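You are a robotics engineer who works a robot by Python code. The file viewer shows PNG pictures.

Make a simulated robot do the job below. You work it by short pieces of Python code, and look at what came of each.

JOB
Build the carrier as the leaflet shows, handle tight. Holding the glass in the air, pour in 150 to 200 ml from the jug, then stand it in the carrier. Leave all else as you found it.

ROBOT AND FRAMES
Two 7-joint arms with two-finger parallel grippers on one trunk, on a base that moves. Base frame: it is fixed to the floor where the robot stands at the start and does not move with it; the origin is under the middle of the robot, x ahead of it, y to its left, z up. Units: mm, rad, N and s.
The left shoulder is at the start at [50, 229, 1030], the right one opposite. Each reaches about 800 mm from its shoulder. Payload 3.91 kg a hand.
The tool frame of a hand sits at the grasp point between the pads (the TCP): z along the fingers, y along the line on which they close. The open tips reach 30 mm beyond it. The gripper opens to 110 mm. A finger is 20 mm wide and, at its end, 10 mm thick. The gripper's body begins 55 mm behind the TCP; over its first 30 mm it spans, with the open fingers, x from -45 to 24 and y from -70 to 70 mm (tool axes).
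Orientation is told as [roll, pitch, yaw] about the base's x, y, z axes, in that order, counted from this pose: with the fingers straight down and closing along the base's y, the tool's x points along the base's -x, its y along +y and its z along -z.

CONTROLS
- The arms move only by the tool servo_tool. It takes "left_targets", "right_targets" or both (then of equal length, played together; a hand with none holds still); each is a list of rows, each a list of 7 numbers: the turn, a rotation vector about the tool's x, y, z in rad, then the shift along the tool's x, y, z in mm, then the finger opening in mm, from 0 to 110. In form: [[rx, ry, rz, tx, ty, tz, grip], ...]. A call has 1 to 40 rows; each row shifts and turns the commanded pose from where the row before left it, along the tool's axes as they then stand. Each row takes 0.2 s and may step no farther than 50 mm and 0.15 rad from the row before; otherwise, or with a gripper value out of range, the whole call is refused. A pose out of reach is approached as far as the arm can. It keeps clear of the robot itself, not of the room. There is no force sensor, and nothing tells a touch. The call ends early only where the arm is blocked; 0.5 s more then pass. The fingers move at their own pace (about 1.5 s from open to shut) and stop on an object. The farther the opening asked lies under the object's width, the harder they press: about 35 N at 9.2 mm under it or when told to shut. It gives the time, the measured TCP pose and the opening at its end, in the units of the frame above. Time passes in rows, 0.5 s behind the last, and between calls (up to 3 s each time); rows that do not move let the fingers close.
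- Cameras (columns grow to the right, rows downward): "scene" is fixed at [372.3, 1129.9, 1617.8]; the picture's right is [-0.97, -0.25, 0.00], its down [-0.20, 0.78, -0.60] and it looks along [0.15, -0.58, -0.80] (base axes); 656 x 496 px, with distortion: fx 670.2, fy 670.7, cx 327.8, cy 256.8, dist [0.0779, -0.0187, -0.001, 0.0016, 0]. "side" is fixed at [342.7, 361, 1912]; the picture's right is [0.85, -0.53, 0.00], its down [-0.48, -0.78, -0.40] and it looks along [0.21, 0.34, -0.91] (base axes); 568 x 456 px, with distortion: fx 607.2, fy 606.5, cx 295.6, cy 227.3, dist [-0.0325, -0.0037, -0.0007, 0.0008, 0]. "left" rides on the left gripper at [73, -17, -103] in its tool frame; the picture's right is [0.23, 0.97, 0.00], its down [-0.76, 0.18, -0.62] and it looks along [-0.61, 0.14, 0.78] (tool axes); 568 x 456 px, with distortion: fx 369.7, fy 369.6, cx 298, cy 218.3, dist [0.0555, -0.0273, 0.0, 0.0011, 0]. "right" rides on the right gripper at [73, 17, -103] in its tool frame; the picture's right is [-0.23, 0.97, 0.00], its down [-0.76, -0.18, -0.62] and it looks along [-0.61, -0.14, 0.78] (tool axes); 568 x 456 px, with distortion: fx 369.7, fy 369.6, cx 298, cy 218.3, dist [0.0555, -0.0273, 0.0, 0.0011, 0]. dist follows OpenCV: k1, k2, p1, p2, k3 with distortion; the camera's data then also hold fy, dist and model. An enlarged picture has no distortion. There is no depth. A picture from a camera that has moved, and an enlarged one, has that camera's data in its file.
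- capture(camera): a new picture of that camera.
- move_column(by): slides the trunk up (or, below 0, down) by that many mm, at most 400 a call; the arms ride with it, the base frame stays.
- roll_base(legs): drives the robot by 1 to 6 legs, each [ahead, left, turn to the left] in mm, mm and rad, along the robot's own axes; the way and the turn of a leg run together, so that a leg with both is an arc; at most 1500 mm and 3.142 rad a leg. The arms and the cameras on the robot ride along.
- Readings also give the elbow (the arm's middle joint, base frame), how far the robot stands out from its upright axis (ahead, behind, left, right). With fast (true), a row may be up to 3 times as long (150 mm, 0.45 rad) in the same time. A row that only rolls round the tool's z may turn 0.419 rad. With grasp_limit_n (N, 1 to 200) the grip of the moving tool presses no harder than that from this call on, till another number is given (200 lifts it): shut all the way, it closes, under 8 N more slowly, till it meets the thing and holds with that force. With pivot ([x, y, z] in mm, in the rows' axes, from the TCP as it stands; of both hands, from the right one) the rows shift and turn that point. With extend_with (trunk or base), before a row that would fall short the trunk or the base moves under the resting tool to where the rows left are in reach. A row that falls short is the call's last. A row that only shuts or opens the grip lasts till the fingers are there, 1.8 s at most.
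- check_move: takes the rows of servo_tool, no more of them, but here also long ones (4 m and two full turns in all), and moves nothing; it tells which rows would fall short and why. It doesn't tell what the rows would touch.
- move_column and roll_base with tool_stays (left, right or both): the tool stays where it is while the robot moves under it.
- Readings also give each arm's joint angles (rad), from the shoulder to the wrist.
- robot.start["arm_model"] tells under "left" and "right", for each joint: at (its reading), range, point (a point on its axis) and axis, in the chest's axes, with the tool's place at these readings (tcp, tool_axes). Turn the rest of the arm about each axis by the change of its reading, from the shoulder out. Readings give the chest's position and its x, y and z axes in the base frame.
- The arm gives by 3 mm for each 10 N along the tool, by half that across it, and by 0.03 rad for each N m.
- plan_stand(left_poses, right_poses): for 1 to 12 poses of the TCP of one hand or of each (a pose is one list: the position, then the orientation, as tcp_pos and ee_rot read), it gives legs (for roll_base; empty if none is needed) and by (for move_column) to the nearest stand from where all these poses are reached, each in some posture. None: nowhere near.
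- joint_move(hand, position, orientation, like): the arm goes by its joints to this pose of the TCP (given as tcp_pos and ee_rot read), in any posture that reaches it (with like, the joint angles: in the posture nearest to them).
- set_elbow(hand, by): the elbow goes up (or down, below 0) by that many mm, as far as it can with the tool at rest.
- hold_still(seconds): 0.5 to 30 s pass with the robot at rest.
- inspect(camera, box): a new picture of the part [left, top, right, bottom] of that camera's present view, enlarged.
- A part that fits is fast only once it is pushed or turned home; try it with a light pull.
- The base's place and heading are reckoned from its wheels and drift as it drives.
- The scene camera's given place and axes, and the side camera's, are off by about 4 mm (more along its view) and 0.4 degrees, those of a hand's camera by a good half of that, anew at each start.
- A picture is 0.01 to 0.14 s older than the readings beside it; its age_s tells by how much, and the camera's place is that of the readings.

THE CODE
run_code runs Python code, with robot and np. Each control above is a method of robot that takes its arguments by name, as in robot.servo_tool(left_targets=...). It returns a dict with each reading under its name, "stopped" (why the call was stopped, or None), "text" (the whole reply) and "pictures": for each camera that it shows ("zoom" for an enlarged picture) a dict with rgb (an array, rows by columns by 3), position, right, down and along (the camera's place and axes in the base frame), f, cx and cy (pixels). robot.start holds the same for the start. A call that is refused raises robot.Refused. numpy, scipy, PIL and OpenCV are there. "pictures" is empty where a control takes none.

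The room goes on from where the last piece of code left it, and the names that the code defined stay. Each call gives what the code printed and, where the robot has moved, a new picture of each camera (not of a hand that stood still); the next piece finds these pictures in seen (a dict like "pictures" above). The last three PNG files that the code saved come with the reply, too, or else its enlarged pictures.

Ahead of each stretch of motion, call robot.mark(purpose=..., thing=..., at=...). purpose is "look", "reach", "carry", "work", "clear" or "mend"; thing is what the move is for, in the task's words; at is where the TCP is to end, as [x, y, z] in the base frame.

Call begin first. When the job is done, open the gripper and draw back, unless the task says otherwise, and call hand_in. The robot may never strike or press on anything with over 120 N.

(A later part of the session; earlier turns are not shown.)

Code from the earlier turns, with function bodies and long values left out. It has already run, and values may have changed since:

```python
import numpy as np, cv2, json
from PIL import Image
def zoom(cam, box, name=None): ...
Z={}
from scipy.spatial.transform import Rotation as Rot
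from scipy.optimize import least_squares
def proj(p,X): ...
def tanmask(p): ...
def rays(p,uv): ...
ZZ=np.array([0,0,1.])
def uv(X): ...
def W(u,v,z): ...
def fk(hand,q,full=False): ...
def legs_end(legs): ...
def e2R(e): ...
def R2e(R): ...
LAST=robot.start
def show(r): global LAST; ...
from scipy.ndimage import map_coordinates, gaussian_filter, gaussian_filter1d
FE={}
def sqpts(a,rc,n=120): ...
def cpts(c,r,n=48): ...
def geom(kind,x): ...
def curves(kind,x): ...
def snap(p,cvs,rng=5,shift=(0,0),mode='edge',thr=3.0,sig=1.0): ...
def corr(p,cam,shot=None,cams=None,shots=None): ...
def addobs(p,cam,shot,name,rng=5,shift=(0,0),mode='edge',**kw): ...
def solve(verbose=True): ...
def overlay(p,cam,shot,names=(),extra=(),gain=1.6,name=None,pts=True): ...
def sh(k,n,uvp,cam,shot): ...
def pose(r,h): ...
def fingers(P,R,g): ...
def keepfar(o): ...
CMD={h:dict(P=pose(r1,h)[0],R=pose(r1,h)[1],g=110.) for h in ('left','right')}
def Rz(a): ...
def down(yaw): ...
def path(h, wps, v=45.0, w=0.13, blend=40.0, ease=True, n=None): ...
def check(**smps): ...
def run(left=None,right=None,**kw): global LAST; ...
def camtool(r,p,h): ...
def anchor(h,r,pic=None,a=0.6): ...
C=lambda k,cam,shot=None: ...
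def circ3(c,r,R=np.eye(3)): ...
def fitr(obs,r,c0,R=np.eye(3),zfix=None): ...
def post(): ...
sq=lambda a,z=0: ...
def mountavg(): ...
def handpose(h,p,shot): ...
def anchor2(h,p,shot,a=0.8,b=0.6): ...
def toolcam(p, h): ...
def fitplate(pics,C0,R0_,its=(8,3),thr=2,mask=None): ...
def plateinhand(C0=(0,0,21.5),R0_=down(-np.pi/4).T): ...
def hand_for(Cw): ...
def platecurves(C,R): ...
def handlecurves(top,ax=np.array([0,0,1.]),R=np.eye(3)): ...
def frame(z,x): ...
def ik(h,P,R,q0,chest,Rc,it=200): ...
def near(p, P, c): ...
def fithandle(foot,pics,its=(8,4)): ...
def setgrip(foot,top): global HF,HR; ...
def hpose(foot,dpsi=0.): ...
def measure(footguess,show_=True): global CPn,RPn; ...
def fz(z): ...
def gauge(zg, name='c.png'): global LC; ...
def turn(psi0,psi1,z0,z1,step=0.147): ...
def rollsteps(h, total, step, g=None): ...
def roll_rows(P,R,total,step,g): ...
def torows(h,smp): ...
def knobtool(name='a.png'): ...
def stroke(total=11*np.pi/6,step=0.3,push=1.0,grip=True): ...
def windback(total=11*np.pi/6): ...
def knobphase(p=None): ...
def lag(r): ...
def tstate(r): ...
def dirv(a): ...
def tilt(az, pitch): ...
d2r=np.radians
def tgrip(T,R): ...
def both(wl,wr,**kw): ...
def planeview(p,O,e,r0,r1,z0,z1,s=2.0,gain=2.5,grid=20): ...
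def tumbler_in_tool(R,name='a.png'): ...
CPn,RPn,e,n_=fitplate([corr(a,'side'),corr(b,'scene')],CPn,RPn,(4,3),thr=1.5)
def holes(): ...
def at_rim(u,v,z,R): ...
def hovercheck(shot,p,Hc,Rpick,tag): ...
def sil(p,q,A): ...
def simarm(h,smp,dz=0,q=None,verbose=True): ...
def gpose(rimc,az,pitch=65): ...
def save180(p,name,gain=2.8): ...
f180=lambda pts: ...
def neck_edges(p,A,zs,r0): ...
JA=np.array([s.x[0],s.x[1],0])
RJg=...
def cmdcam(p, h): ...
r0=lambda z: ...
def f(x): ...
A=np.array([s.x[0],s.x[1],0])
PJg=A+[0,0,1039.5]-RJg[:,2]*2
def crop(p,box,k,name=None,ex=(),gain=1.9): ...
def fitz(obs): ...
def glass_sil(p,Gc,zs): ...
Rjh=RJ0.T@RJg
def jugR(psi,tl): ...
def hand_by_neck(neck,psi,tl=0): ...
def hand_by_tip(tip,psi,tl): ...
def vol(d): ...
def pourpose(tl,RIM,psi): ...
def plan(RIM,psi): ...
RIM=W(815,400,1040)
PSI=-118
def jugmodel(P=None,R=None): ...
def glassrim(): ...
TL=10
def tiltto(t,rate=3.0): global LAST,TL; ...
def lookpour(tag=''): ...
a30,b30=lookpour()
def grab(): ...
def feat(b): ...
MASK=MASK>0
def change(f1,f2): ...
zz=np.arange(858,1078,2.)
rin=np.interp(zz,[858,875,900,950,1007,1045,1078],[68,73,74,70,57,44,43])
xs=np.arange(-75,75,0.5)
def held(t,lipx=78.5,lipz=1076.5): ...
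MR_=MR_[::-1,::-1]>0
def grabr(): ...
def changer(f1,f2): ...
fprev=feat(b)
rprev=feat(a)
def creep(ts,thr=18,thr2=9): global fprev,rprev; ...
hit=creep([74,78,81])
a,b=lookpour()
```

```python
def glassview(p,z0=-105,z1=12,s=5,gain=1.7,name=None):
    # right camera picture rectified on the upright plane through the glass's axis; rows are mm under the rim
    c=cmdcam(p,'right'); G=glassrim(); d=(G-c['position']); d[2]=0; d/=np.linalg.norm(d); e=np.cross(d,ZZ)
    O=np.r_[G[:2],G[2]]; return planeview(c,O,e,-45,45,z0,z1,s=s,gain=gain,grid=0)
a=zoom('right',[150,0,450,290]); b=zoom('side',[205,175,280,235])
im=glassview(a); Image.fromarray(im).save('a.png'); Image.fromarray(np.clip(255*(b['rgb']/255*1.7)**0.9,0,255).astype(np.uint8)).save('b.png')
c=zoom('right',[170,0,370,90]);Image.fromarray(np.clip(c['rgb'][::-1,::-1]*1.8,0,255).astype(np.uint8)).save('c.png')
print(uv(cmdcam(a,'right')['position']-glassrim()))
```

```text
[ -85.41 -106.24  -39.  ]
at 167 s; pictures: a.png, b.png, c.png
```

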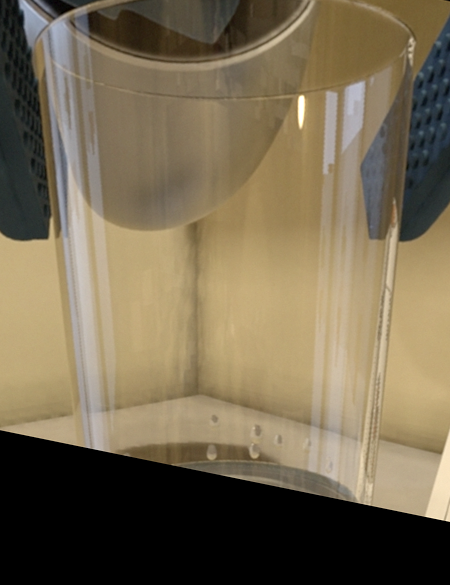

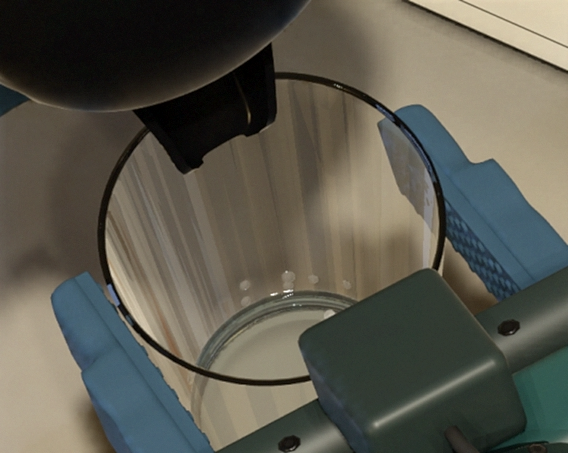

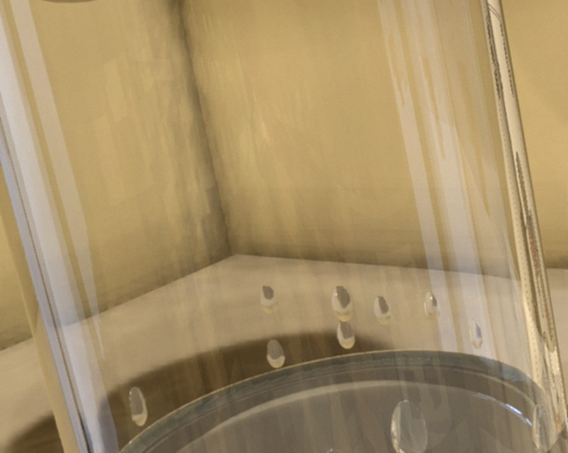

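```python
GA=zoom('right',[150,0,450,290]); gc=cmdcam(GA,'right')
rimpts=[(567-x,452-y) for x,y in [(110,97),(122,76),(160,54),(220,33),(290,18),(340,14),(390,21),(412,34),(411,53),(385,74),(330,96),(260,114),(200,121),(150,120),(120,111)]]
g=gaussian_filter(GA['rgb'].astype(float).mean(2),0.7)
def outer(d): return 36.9-0.091*d
def silpts(p,C,Rg,ds,s):
    cam=(p['position']-C)@Rg; D=np.linalg.norm(cam[:2]); u_=-cam[:2]/D; n=np.array([-u_[1],u_[0]]); out=[]
    for d in ds:
        r=outer(d); out.append(np.r_[s*r*n*np.sqrt(1-(r/D)**2)-u_*r*r/D,-d])
    return C+np.array(out)@Rg.T
left_e=[(567-x,452-y) for x,y in [(153,277),(167,330),(181,385),(193,430)]];right_e=[(567-x,452-y) for x,y in [(450,232),(460,295),(470,355),(479,410)]]
def silres(p,C,Rg,pts):
    o,D=rays(p,pts); o=(o-C)@Rg; D=D@Rg; t=-(o[:2]@D[:,:2].T)/(D[:,:2]**2).sum(1); X=o+D*t[:,None]
    return np.linalg.norm(X[:,:2],axis=1)-outer(-X[:,2])
# refine the silhouette points along the row
def refine(pts,sg):
    out=[]
    for x,y in pts:
        xs_=np.arange(x-7,x+7,0.1); pr=np.mean([map_coordinates(g,[np.full(len(xs_),y+k),xs_+k*sg],order=1) for k in (-2,-1,0,1,2)],0); dd=np.abs(gaussian_filter1d(pr,8,order=1)); out.append((xs_[np.argmax(dd)],y))
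    return out
def f(x):
    C=glassrim()+x[:3]; Rg=Rot.from_rotvec([x[3]/100,x[4]/100,0]).as_matrix(); q=proj(gc,circ3(C,36.25,Rg))
    qq=proj(gc,C+np.c_[cpts((0,0),36.25,1500),np.zeros(1500)]@Rg.T)
    e=[np.min(np.linalg.norm(qq-np.array(p_),axis=1))/4 for p_ in rimpts]
    return np.r_[e,silres(gc,C,Rg,left_e+right_e),x[3:]/3]
s=least_squares(f,np.zeros(5),loss='soft_l1',f_scale=0.3,diff_step=None,x_scale=1.0,jac='3-point'); print(s.x,uv(s.x[:3]),np.round(s.fun,2))
GC=glassrim()+s.x[:3]; GR=Rot.from_rotvec([s.x[3]/100,s.x[4]/100,0]).as_matrix()
def wcirc(d,n=48,dr=0): return GC+GR@[0,0,-d]+np.c_[cpts((0,0),35.1-0.091*d+dr,n),np.zeros(n)]
ex=[circ3(GC,36.25,GR),silpts(gc,GC,GR,[0,80],1),silpts(gc,GC,GR,[0,80],-1),wcirc(35.8),wcirc(21),wcirc(87)]
im=overlay(gc,None,None,[],ex,gain=1.6); Image.fromarray(im[::-1,::-1]).save('a.png')
overlay(b,'side',None,[],[circ3(GC,36.25,GR),wcirc(87),wcirc(91.8)],name='b.png',gain=1.7);
```

```text
[ 0.46  0.54  0.64 -0.12  0.18] [0.68 0.22 0.64] [ 0.39  0.42  0.09  0.05  0.12  0.18  0.26  0.02  0.64  0.52  0.03  0.02  0.09  0.06  0.17 -0.04 -0.2  -0.27 -0.42  0.1  -0.06 -0.11 -0.19 -0.04  0.06]
at 167 s; pictures: a.png, b.png
```

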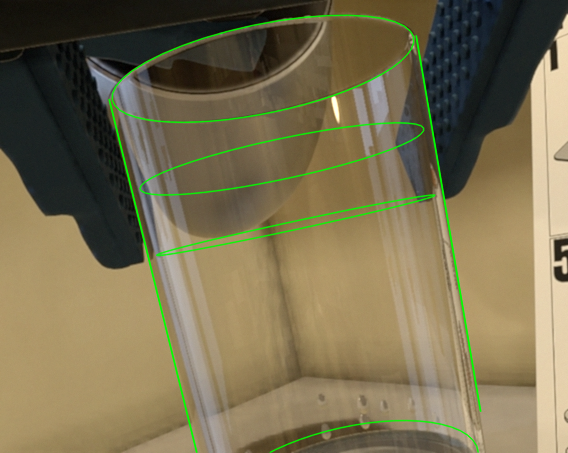

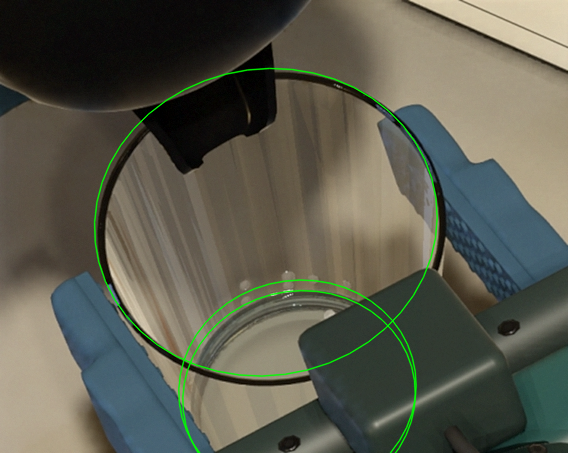

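```python
c30=cmdcam(a30,'right')
q=crop(c30,(60,0,330,60),3)
im=overlay(q,None,None,[],[],gain=2.2); im2=overlay(q,None,None,[],[wcirc(91.8,96),wcirc(95,96)],gain=2.2)
q=crop(gc,(60,0,330,60),3); im3=overlay(q,None,None,[],[wcirc(88,96)],gain=2.2)
Image.fromarray(np.vstack([im[::-1,::-1],im2[::-1,::-1],im3[::-1,::-1]])).save('a.png')
cb=corr(b30,'side'); P=snap(cb,[circ3(GC,36.25)],6,mode='dark',thr=1); GS,e=fitr([(cb,P)],36.25,GC,zfix=GC[2]); print(uv(GS-GC),e)
q=crop(cb,(205,280,325,400),4)
ex=[circ3(GS-[0,0,91.8],26.7),circ3(GS-[0,0,101],26.7)]
Image.fromarray(np.hstack([overlay(q,None,None,[],[],gain=2),overlay(q,None,None,[],ex,gain=2)])).save('b.png')
print(1000*Rot.from_matrix(GR).as_rotvec())
Image.fromarray(np.clip(Z['r32w']['rgb']*1.4,0,255).astype(np.uint8)).save('c.png')
```

```text
[-0.68 -1.96 -0.01] 0.12460784715120354
[-1.18  1.77  0.  ]
at 167 s; pictures: a.png, b.png, c.png
```

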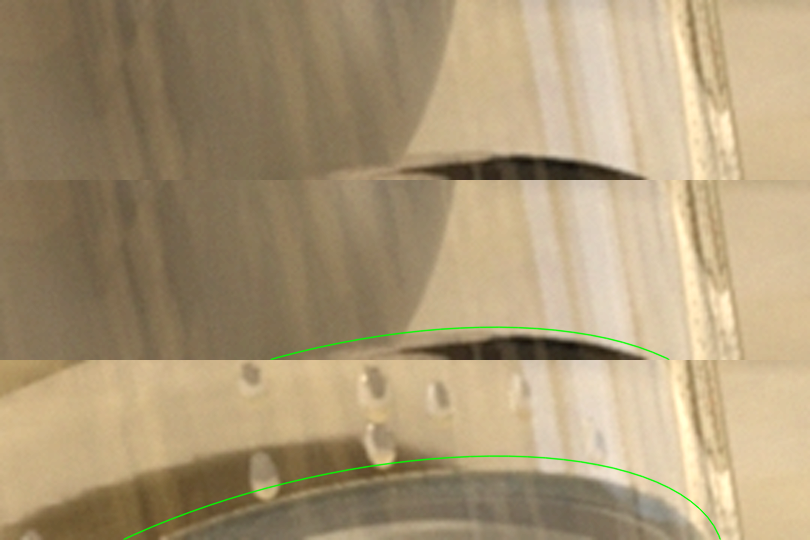

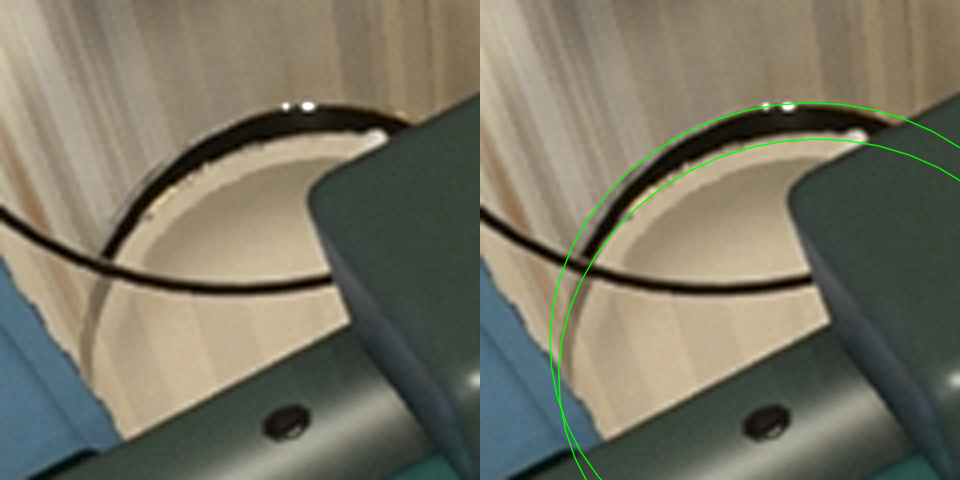

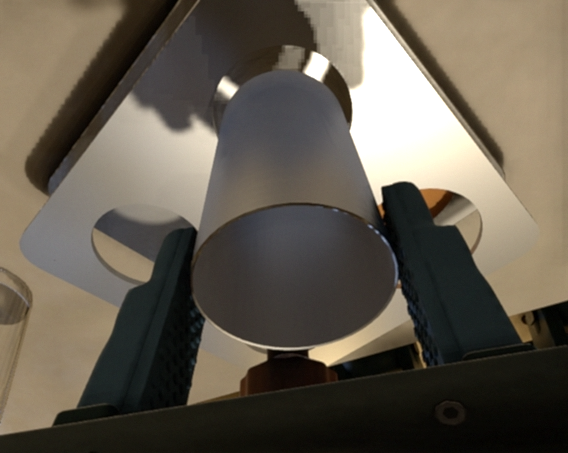

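```python
import time
def vol(d): h=max(93.5-d,0); r0=26.6; r1=r0+0.091*h; return np.pi*h*(r0*r0+r0*r1+r1*r1)/3000
camg=gc['position']-GC; ug=-camg.copy(); ug[2]=0; ug/=np.linalg.norm(ug); eg=np.cross(ug,ZZ); dcam=-camg[2]
DS=np.arange(14,91,0.5); YS=np.r_[np.linspace(9,24,14)]
def arcpix(ys):
    out=[]
    for d in DS:
        r=35.1-0.091*d; s=1 if d>dcam else -1
        out.append(proj(gc,GC+GR@[0,0,-d]+ys[:,None]*eg+s*np.sqrt(r*r-ys**2)[:,None]*ug))
    return np.array(out)
PXA=arcpix(YS); PXB=arcpix(-YS)
def samp(p,PX):
    im=cv2.GaussianBlur(p['rgb'].astype(np.float32),(0,0),1.0); bg=im[120:200,10:60].reshape(-1,3).mean(0)
    return cv2.remap(im/bg*100,PX[...,0].astype(np.float32),PX[...,1].astype(np.float32),cv2.INTER_LINEAR,borderMode=cv2.BORDER_REPLICATE)
REF=samp(GA,PXA)
def level(p,thr=5.0):
    D=np.median(np.abs(samp(p,PXA)-REF).max(2),axis=1); m=np.minimum(D[:-2],np.minimum(D[1:-1],D[2:]))>thr
    return (DS[np.argmax(m)] if m.any() else 90.),D
print('dry check',[ (level(x)[0],round(float(level(x)[1][:120].max()),1)) for x in (a,GA,zoom('right',[150,0,450,290]))], 'dcam',dcam)
im=GA['rgb'].copy(); 
for q in PXA[::6].reshape(-1,2): cv2.circle(im,(int(q[0]),int(q[1])),1,(0,255,0),-1)
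cv2.rectangle(im,(10,120),(60,200),(255,0,0),1); Image.fromarray(im[::-1,::-1]).save('a.png')
t0=time.time(); p=zoom('right',[150,0,450,290]); t1=time.time(); level(p); print(t1-t0,time.time()-t1)
r=robot.inspect(camera='right',box=[150,0,450,290]); print([k for k in r if k!='pictures'], r.get('clock'))
```

```text
dry check [(90.0, 0.8), (90.0, 0.0), (90.0, 1.0)] dcam 39.63719400532693
0.3538212776184082 0.006864070892333984
['stopped', 'text', '1.58 times; it has an f, cx and cy of its own'] None
at 167 s; pictures: a.png
```

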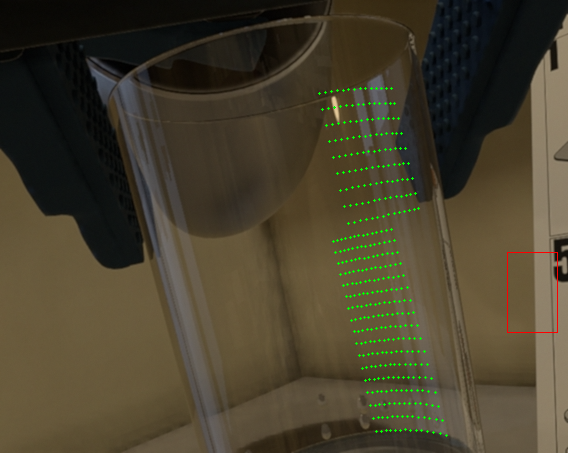

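```python
def samp(p,PX):
    im=cv2.GaussianBlur(p['rgb'].astype(np.float32),(0,0),1.0); bg=im[122:200,50:85].reshape(-1,3).mean(0)
    return cv2.remap(im/bg*100,PX[...,0].astype(np.float32),PX[...,1].astype(np.float32),cv2.INTER_LINEAR,borderMode=cv2.BORDER_REPLICATE)
REF=samp(GA,PXA)
FR=[];LOG=[]
def pour(start,stop_ml,tmax=25,vmin=7):
    r=tiltto(start,3.5); t0=time.time(); tl_t=t0; why='time'; hist=[]
    while time.time()-t0<tmax:
        p=zoom('right',[150,0,450,290]); t=time.time()-t0; d,D=level(p,6.0); v=vol(d); FR.append(p); hist.append((t,v)); LOG.append((round(t,1),TL,d,round(v)))
        rec=[h for h in hist if h[0]>t-1.6]; rate=(rec[-1][1]-rec[0][1])/max(rec[-1][0]-rec[0][0],0.3) if len(rec)>2 else 0
        if v+max(min(rate,35),8)*0.9>=stop_ml: why='level'; break
        if len(hist)>12 and v<20: why='no rise seen'; break
        if time.time()-tl_t>1.7 and rate<vmin:
            if TL>=87: why='tilt limit'; break
            tiltto(TL+0.8,3); tl_t=time.time()
    top=TL; r=tiltto(TL-8,4); print(why,'top tilt',top,'clock',r['clock'])
pour(82,168)
print(LOG)
robot.hold_still(seconds=1.0)
pe=zoom('right',[150,0,450,290]); d,D=level(pe,6.0); print('level',d,vol(d))
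idx=np.linspace(0,len(FR)-1,6).astype(int)
Image.fromarray(np.vstack([np.hstack([np.clip(FR[i]['rgb'][::-1,::-1][:,90:500]*1.7,0,255).astype(np.uint8) for i in idx[k:k+3]]) for k in (0,3)])).save('a.png')
Image.fromarray(np.clip(pe['rgb'][::-1,::-1]*1.7,0,255).astype(np.uint8)).save('b.png')
im=overlay(dict(gc,rgb=pe['rgb']),None,None,[],[wcirc(37.5),wcirc(22.4)],gain=1.6); Image.fromarray(im[::-1,::-1]).save('c.png')
```

```text
time top tilt 85.19999999999999 clock 175.6
[(3.1, 82, np.float64(86.5), 16), (10.0, 82.8, np.float64(78.5), 35), (18.1, 83.6, np.float64(67.5), 63), (26.3, 84.39999999999999, np.float64(57.5), 90)]
level 44.5 128.1991318132404
at 177 s; pictures: scene, side, a.png, b.png, c.png
```

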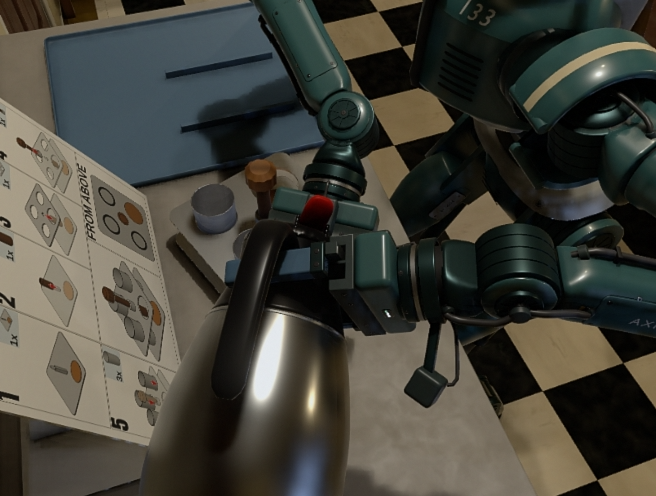

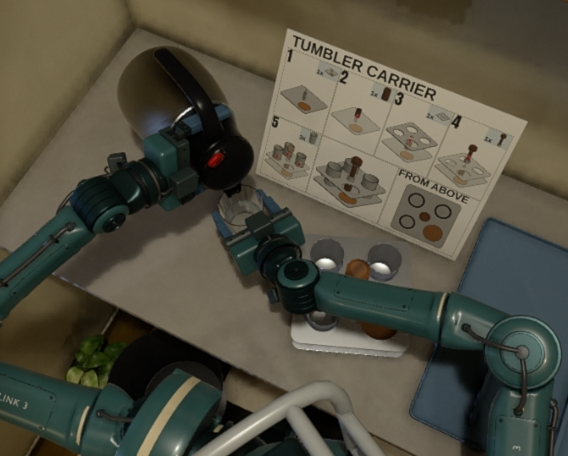

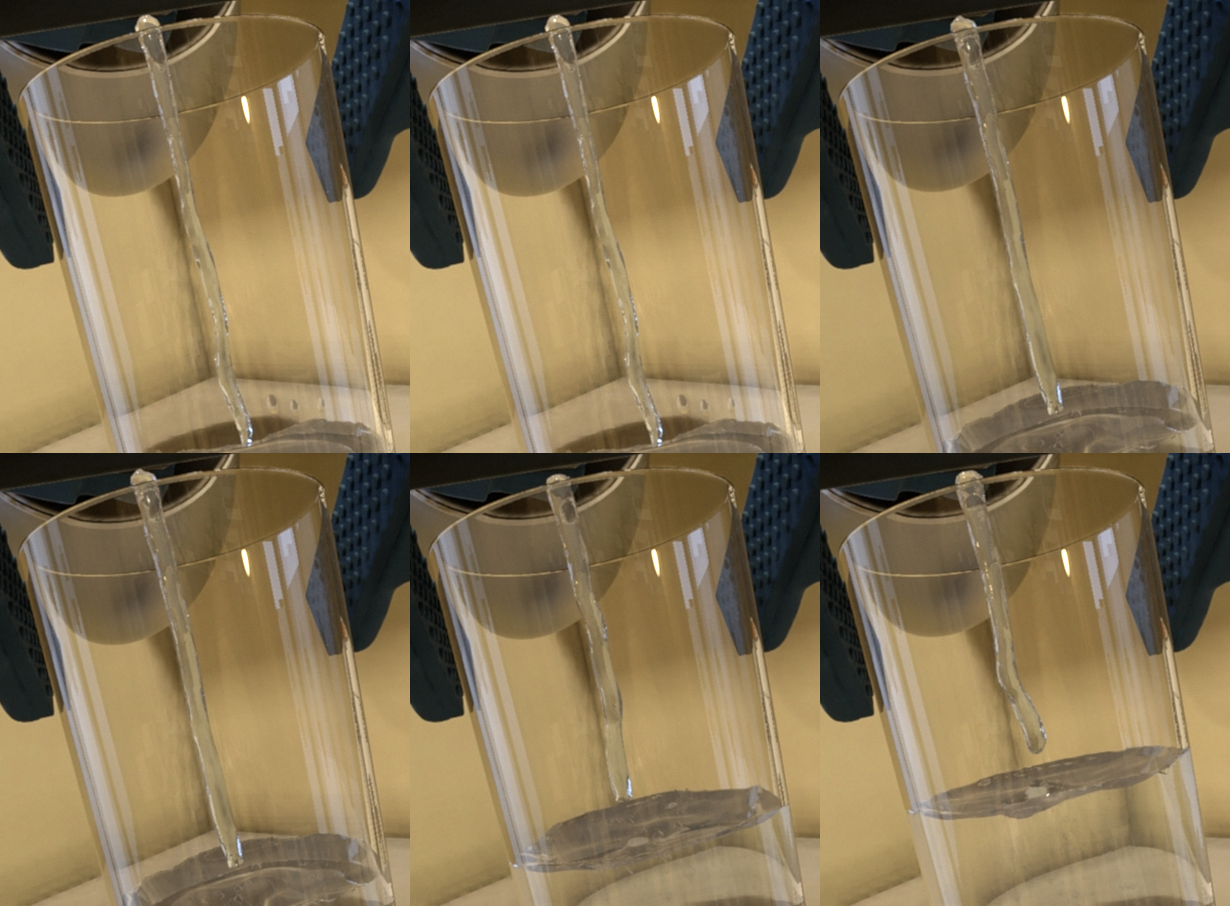

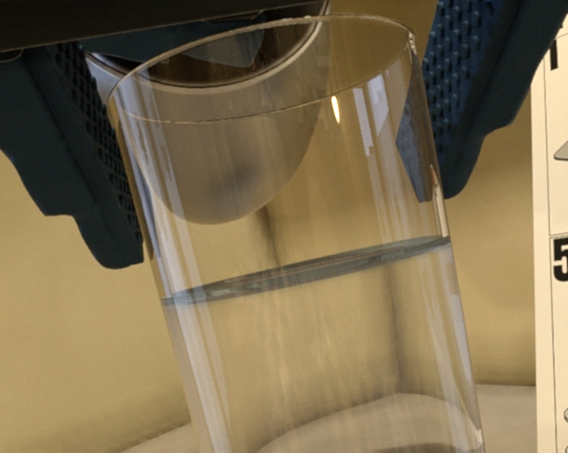

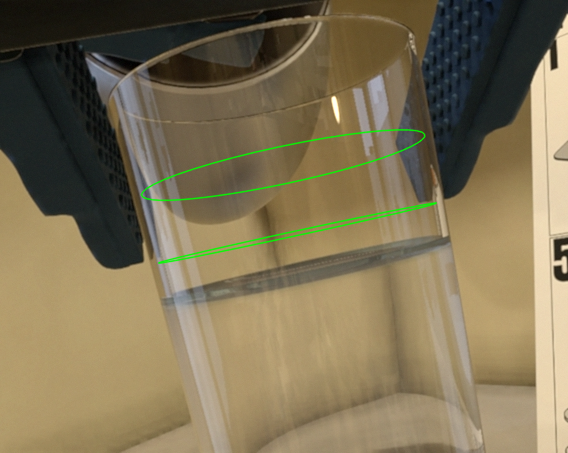

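```python
def edge_depth(p,pts):
    o,D=rays(dict(gc,rgb=p['rgb']),[(567-x,452-y) for x,y in pts]); o=(o-GC)@GR; D=D@GR; t=-(o[:2]@D[:,:2].T)/(D[:,:2]**2).sum(1); return -(o+D*t[:,None])[:,2]
print('edges',edge_depth(pe,[(163,299),(165,306),(448,236),(450,244)]))
FR=[];LOG=[]
r=tiltto(84.6,3.7); hist=[]
for k in range(22):
    p=zoom('right',[150,0,450,290]); d,D=level(p,6.0); v=vol(d); FR.append(p); hist.append(v); LOG.append((k,round(TL,1),float(d),round(v)))
    if v>=172: break
    if k>=3 and k%3==0 and hist[-1]-hist[-4]<7 and TL<86: tiltto(TL+0.5,3)
r=tiltto(TL-9,4.5); print(LOG,r['clock'])
robot.hold_still(seconds=1.0)
pe=zoom('right',[150,0,450,290]); d,D=level(pe,6.0); print('level',d,vol(d))
idx=np.linspace(0,len(FR)-1,3).astype(int)
Image.fromarray(np.hstack([np.clip(FR[i]['rgb'][::-1,::-1][:,90:500]*1.7,0,255).astype(np.uint8) for i in idx])).save('a.png')
Image.fromarray(np.clip(pe['rgb'][::-1,::-1]*1.7,0,255).astype(np.uint8)).save('b.png')
im=overlay(dict(gc,rgb=pe['rgb']),None,None,[],[wcirc(37.5),wcirc(22.4)],gain=1.6); Image.fromarray(im[::-1,::-1]).save('c.png')
```

```text
edges [45.21 46.71 44.88 46.59]
[(0, 84.6, 43.0, 133), (1, 84.6, 41.5, 137), (2, 84.6, 38.5, 147), (3, 84.6, 37.0, 151), (4, 84.6, 35.5, 156), (5, 84.6, 35.5, 156), (6, 84.6, 35.5, 156), (7, 85.1, 34.5, 159), (8, 85.1, 32.5, 166), (9, 85.1, 30.5, 172)] 183.4
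level 29.0 177.33856455775245
at 184 s; pictures: scene, side, a.png, b.png, c.png
```

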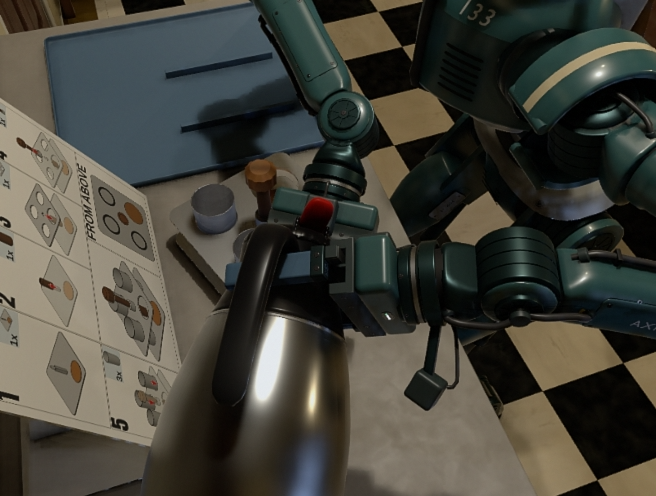

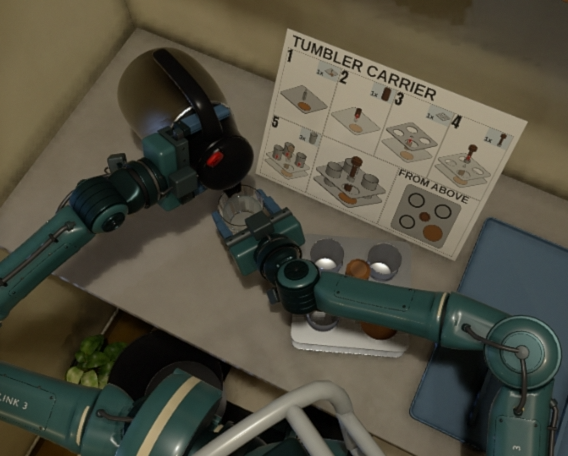

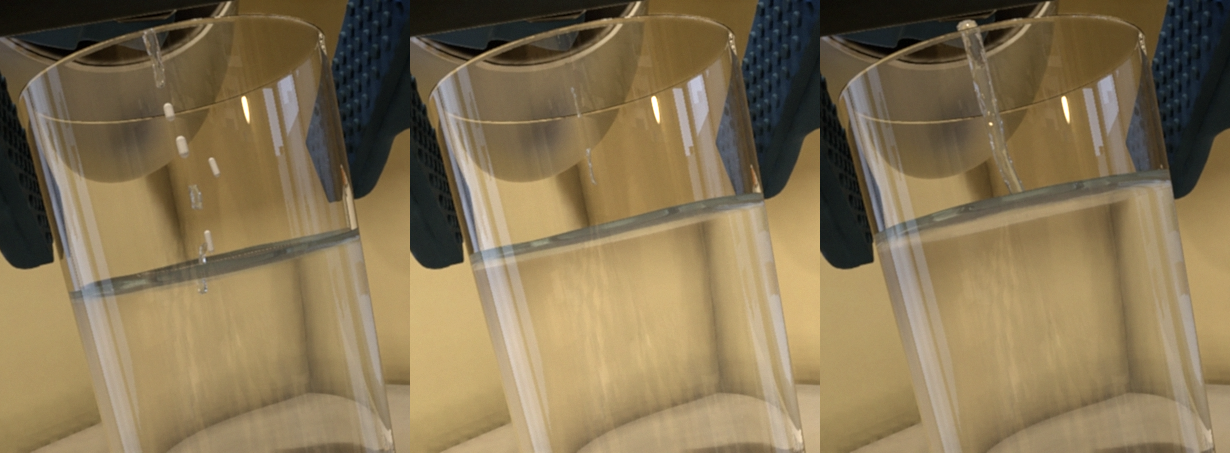

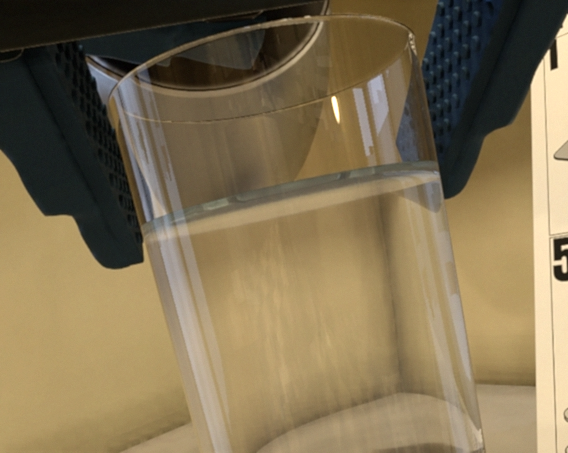

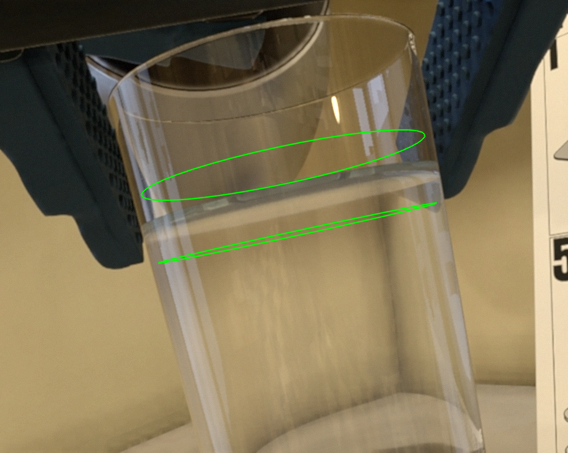

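```python
print('edges',edge_depth(pe,[(142,226),(144,234),(438,163),(440,171)]),vol(30.5))
H1,H2,H3,H4=holes()
GRIM=CMD['right']['R'].T@(GC-CMD['right']['P']); print(GRIM)
def ghand(rim,az): R=tilt(d2r(az),d2r(65)); return np.array(rim)-R@GRIM,R
robot.mark(purpose='carry',thing='jug back to its place, glass to the carrier',at=[float(x) for x in ghand(H4+[0,0,52.5],80)[0]])
wl=[pourpose(t,RIM,PSI)+(None,) for t in (60,50,35,20,10)]+[pourpose(4,RIM+dirv(d2r(PSI+180))*15,PSI+6)+(None,),hand_by_neck(W(965,635,1095),PSI*0.5)+(None,),hand_by_neck(W(1035,683,1088),-8)+(None,),(PJg+[0,0,14],RJg,None,14)]
sl=path('left',wl,v=27,w=0.095,blend=30)
wr=[ghand(W(780,340,1062),64)+(None,),ghand(W(738,255,1064),78)+(None,),ghand(W(728,170,1064),86)+(None,),ghand(W(768,112,1060),82)+(None,),ghand(H4+[0,0,101+22],80)+(None,16),ghand(H4+[0,0,101+9],80)+(None,10)]
sr0=path('right',wr,v=22,w=0.08,blend=30)
k=next(i for i,x in enumerate(sl) if (x[1]@Rjh.T)[2,2]>np.cos(d2r(11)))
sr=[(CMD['right']['P'],CMD['right']['R'],64.)]*k+sr0; N=max(len(sl),len(sr)); print(len(sl),k,len(sr0))
sl+=[sl[-1]]*(N-len(sl)); sr+=[sr[-1]]*(N-len(sr))
for h,s in (('left',sl),('right',sr+[ghand(H4+[0,0,52.5],80)+(64,)])):
    q=np.array(LAST[h+'_joint angles'])
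    for i,x in enumerate(s): q=simarm(h,[x],q=q,verbose=(i%6==0 or i==len(s)-1))
c=check(left=sl[1::2],right=sr[1::2]); c2=check(right=sr0+[ghand(H4+[0,0,80],80)+(64,),ghand(H4+[0,0,52.5],80)+(64,)])
```

```text
edges [29.27 31.03 29.26 31.05] 172.39129807396586
[-18.32  -0.46   4.65]
38 13 20
left [ 1.32  1.82 -1.05  2.18  1.8  -0.49 -1.33] maxerr 0.0 elbow [ 395.89  617.28 1121.04] wrist [ 676.16  527.87 1183.51]
left [ 1.38  1.78 -1.2   1.98  2.34 -0.57 -1.42] maxerr 0.0 elbow [ 409.3   620.22 1112.23] wrist [ 703.67  579.6  1158.56]
left [ 1.39  1.71 -1.3   1.77  2.74 -0.72 -1.34] maxerr 0.0 elbow [ 429.15  622.88 1105.91] wrist [ 728.59  629.23 1133.09]
left [ 1.21  1.72 -1.16  1.76  2.39 -0.3  -0.79] maxerr 0.0 elbow [ 429.55  622.59 1113.62] wrist [ 729.95  629.58 1126.04]
left [ 0.86  1.49 -0.72  1.74  0.54 -0.6   1.04] maxerr 0.0 elbow [ 490.8   622.03 1083.23] wrist [ 785.2   579.94 1127.93]
left [ 1.05  1.04 -0.72  1.47  0.04 -1.21  1.14] maxerr 0.0 elbow [ 606.12  576.63 1026.54] wrist [ 885.72  523.74 1123.86]
left [ 1.27  0.65 -0.83  0.84 -0.33 -1.36  1.32] maxerr 0.0 elbow [ 702.08  493.21 1034.15] wrist [ 997.18  505.31 1090.86]
left [ 1.28  0.63 -0.84  0.79 -0.34 -1.35  1.34] maxerr 0.0 elbow [ 706.17  487.94 1035.42] wrist [1001.98  505.04 1086.86]
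right [ 1.88 -0.25 -1.8   1.54 -2.47  0.68 -1.66] maxerr 0.0 elbow [ 743.69  -45.08 1183.64] wrist [ 717.66  244.31 1106.23]
right [ 1.88 -0.25 -1.8   1.54 -2.47  0.68 -1.66] maxerr 0.0 elbow [ 743.69  -45.08 1183.64] wrist [ 717.66  244.31 1106.23]
right [ 1.88 -0.25 -1.8   1.54 -2.47  0.68 -1.66] maxerr 0.0 elbow [ 743.69  -45.08 1183.64] wrist [ 717.66  244.31 1106.23]
right [ 1.96  0.11 -1.78  2.   -2.5   0.57 -1.7 ] maxerr 0.0 elbow [ 751.34 -154.7  1210.6 ] wrist [ 698.58  129.72 1128.48]
right [ 2.15  0.54 -2.01  2.29 -2.45  0.11 -1.9 ] maxerr 0.0 elbow [ 699.92 -284.3  1240.24] wrist [ 714.15   -5.15 1129.38]
right [ 2.11  0.68 -2.18  2.24 -2.51 -0.   -2.  ] maxerr 0.0 elbow [ 685.44 -324.33 1216.94] wrist [ 752.31  -58.43 1093.48]
right [ 2.05  0.69 -2.16  2.23 -2.54  0.02 -2.03] maxerr 0.0 elbow [ 691.56 -325.82 1202.22] wrist [ 752.93  -57.72 1080.66]
right [ 1.78  0.72 -2.08  2.2  -2.65  0.09 -2.12] maxerr 0.0 elbow [ 706.86 -331.42 1138.82] wrist [ 752.92  -57.71 1023.14]
check: every row is in reach
check: every row is in reach
at 184 s; pictures: scene, side
```

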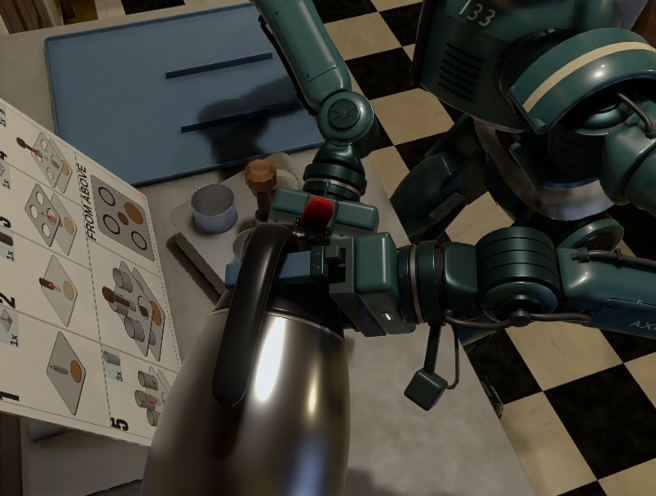

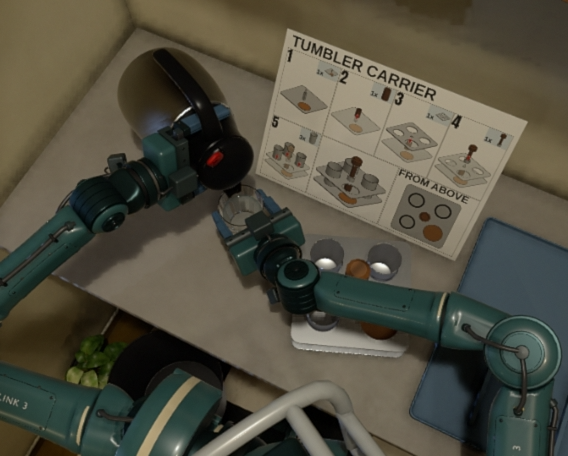

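```python
r50=run(left=sl,right=sr)
p50=robot.capture(camera='right')['pictures']['right']
```

```text
left uv [1050.48  686.66 1053.4 ] rot [-0.223, -1.428, 2.098] grip 102.2 meas-cmd(uv) [ 0.14  0.93 -0.45] mrad [35.42  4.92  7.69] q [1.326, 0.661, -0.998, 0.789, -0.262, -1.367, 1.419] elb [ 702.82  493.68 1043.4 ]
right uv [783.05 111.97 999.7 ] rot [-0.002, -1.128, 1.951] grip 70.8 meas-cmd(uv) [ 0.19  0.09 -0.67] mrad [-5.68 -3.2  -4.07] q [2.061, 0.686, -2.159, 2.236, -2.525, 0.026, -2.028] elb [ 689.84 -327.13 1204.3 ]
clock 192.5 chest [303.4, 287.7, 1094.5] rows 38
at 193 s; pictures: scene, right, left, side
```

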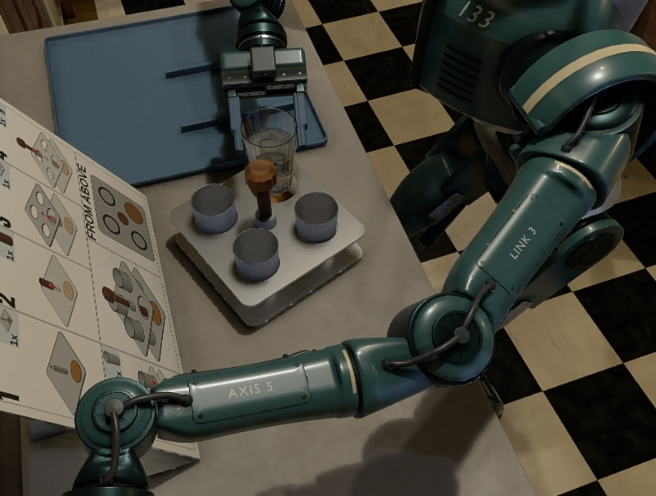

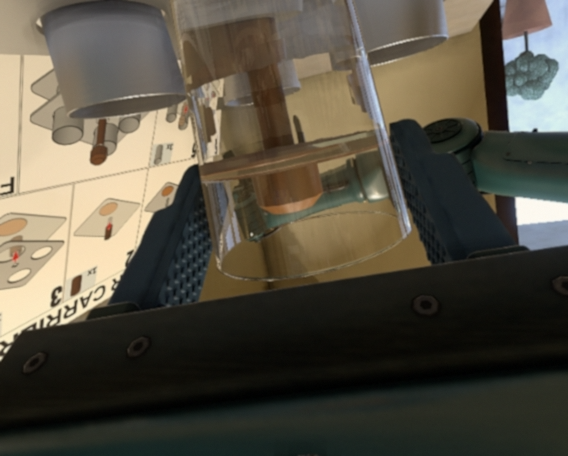

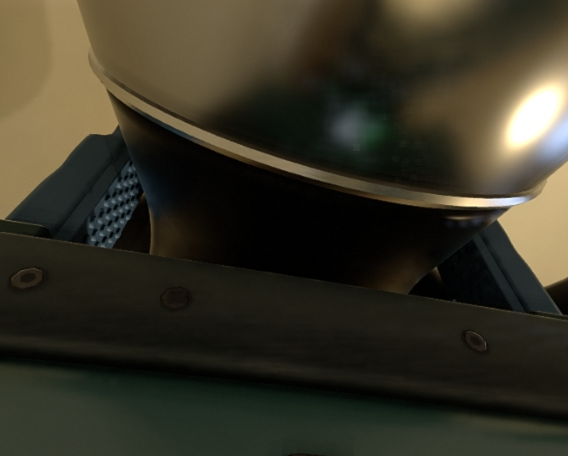

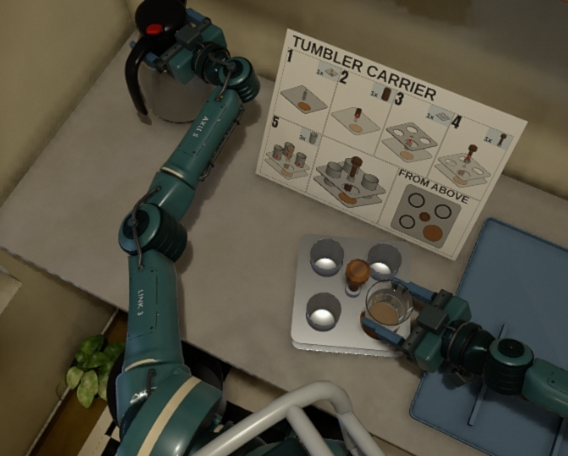

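```python
Z['s50']=zoom('scene',[215,95,330,215]);Z['d50']=zoom('side',[345,270,430,350]);Z['j50s']=zoom('side',[110,0,260,135]);Z['j50']=zoom('left',[60,0,520,300])
cs_,cd_=corr(Z['s50'],'scene'),corr(Z['d50'],'side')
rim=glassrim()
for rng in (9,4):
    obs=[(p,snap(p,[circ3(rim,36.25)],rng,mode='dark',thr=0.8)) for p in (cs_,cd_)]; rim,e=fitr(obs,36.25,rim)
a=zoom('side',[280,222,425,360]);b=zoom('scene',[160,145,375,320])
CPn,RPn,e2,n_=fitplate([corr(a,'side'),corr(b,'scene')],FE['top2']['x'][:3],RPn,(4,3),thr=1.5); H4n=CPn+RPn@[48.95,-48.95,0]
print('rim',uv(rim),e,'cmd',uv(glassrim()),'hole',uv(H4n),uv(H4),e2)
ex=[circ3(rim,36.25),circ3(rim-[0,0,100],27.7),circ3(H4n,34.3)]
overlay(Z['s50'],'scene',None,[],ex,name='a.png',gain=2.2);overlay(Z['d50'],'side',None,[],ex,name='b.png',gain=1.8)
Pm,Rm=pose(r50,'left'); O,Rj,exj=jugmodel(Pm,Rm); exj+=[circ3(O+Rj@[0,0,-183],73.5,Rj),circ3(JA+[0,0,856.5],73.5)]
overlay(Z['j50s'],'side',None,[],exj,name='c.png',gain=2.5); print(robot.hold_still(seconds=0.5)['left_ee_rot'],R2e(CMD['left']['R']))
```

```text
rim [ 785.05  122.47 1013.5 ] 0.25399568960547825 cmd [ 785.4   123.57 1015.01] hole [785.52 123.6  905.18] [785.4  123.57 905.01] 0.12524715575161238
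[-0.216, -1.428, 2.091] [-0.15 -1.39  2.01]
at 193 s; pictures: scene, side, a.png, b.png, c.png
```

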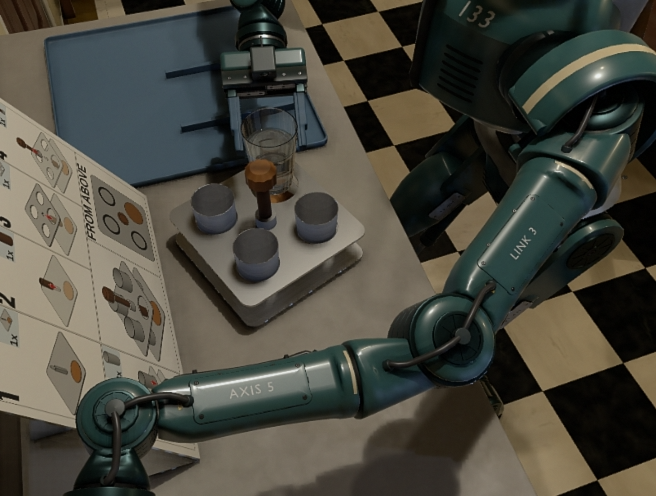

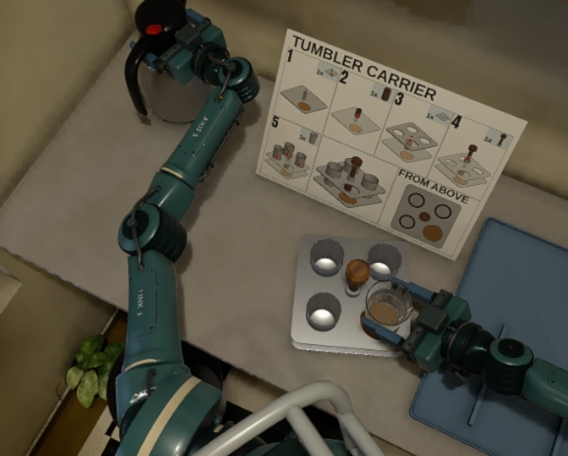

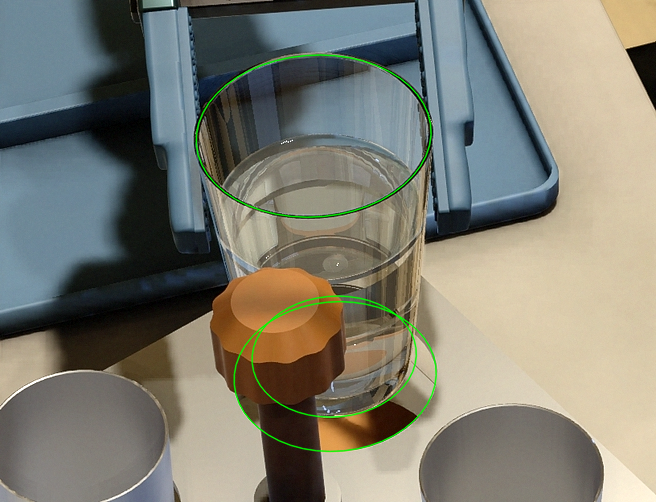

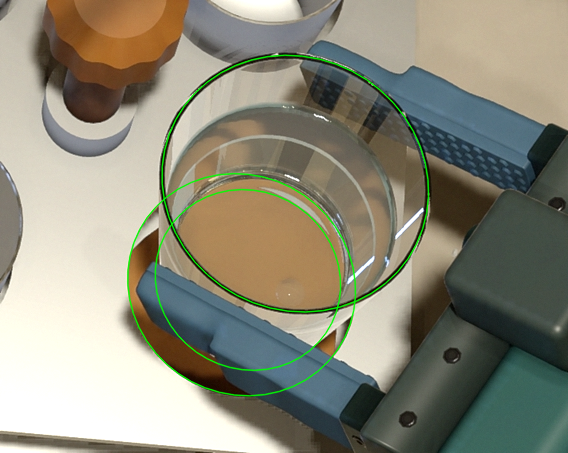

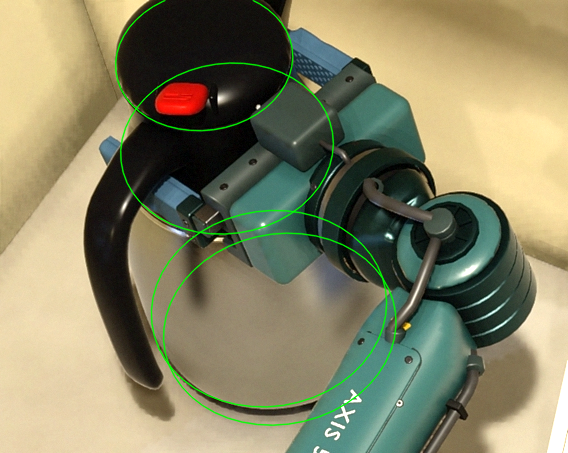

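```python
Pm,Rm=pose(r50,'left'); CMD['left']['R']=Rm; CMD['left']['P']=0.5*(CMD['left']['P']+Pm)
d=H4n-rim; d[2]=0; P0=CMD['right']['P'].copy(); Rn=Rot.from_rotvec([0.004,0.002,0]).as_matrix()@CMD['right']['R']
sr=path('right',[(P0+d+[0,0,-12],Rn,None,12),(P0+d+[0,0,-46],None,None,15),(P0+d+[0,0,-56.5],None,None,5)],blend=4)
sl=path('left',[(PJg+[0,0,6],RJg,None,4),(PJg+[0,0,-0.5],None,None,2)],w=0.015,blend=1,n=len(sr))
r51=run(left=sl,right=sr)
Z['s51']=zoom('scene',[215,120,330,240]);Z['d51']=zoom('side',[340,275,425,355]);Z['j51s']=zoom('side',[110,0,260,135]);Z['j51']=zoom('left',[60,0,520,300])
cs_,cd_=corr(Z['s51'],'scene'),corr(Z['d51'],'side'); rim2=rim+d+[0,0,-56]
for rng in (9,4):
    obs=[(p,snap(p,[circ3(rim2,36.25)],rng,mode='dark',thr=0.8)) for p in (cs_,cd_)]; rim2,e=fitr(obs,36.25,rim2)
print('rim',uv(rim2),e)
overlay(Z['s51'],'scene',None,[],[circ3(rim2,36.25),circ3(H4n,34.3)],name='a.png',gain=2.2)
overlay(Z['j51s'],'side',None,[],[circ3(JA+[0,0,856.5],73.5)],name='c.png',gain=2.5);overlay(cmdcam(Z['j51'],'left'),None,None,[],[circ3(A+[0,0,1009.5],58.6)],name='b.png',gain=2.5);
```

```text
left uv [1048.87  685.2  1041.1 ] rot [-0.175, -1.402, 2.041] grip 102.2 meas-cmd(uv) [-1.48 -0.54  1.75] mrad [ 9.03 -1.04 -1.85] q [1.302, 0.667, -0.984, 0.803, -0.244, -1.365, 1.421] elb [ 701.14  492.13 1039.1 ]
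right uv [783.35 111.31 946.5 ] rot [-0.008, -1.137, 1.957] grip 70.8 meas-cmd(uv) [ 0.01 -1.7   2.63] mrad [-0.39 -4.17 -3.53] q [1.763, 0.723, -2.044, 2.201, -2.485, 0.101, -2.288] elb [ 707.02 -334.53 1133.9 ]
clock 194.6 chest [302.3, 286.2, 1096.7] rows 7
rim [786.02 122.96 960.27] 0.28899609264515647
at 195 s; pictures: scene, right, left, side, a.png, c.png, b.png
```

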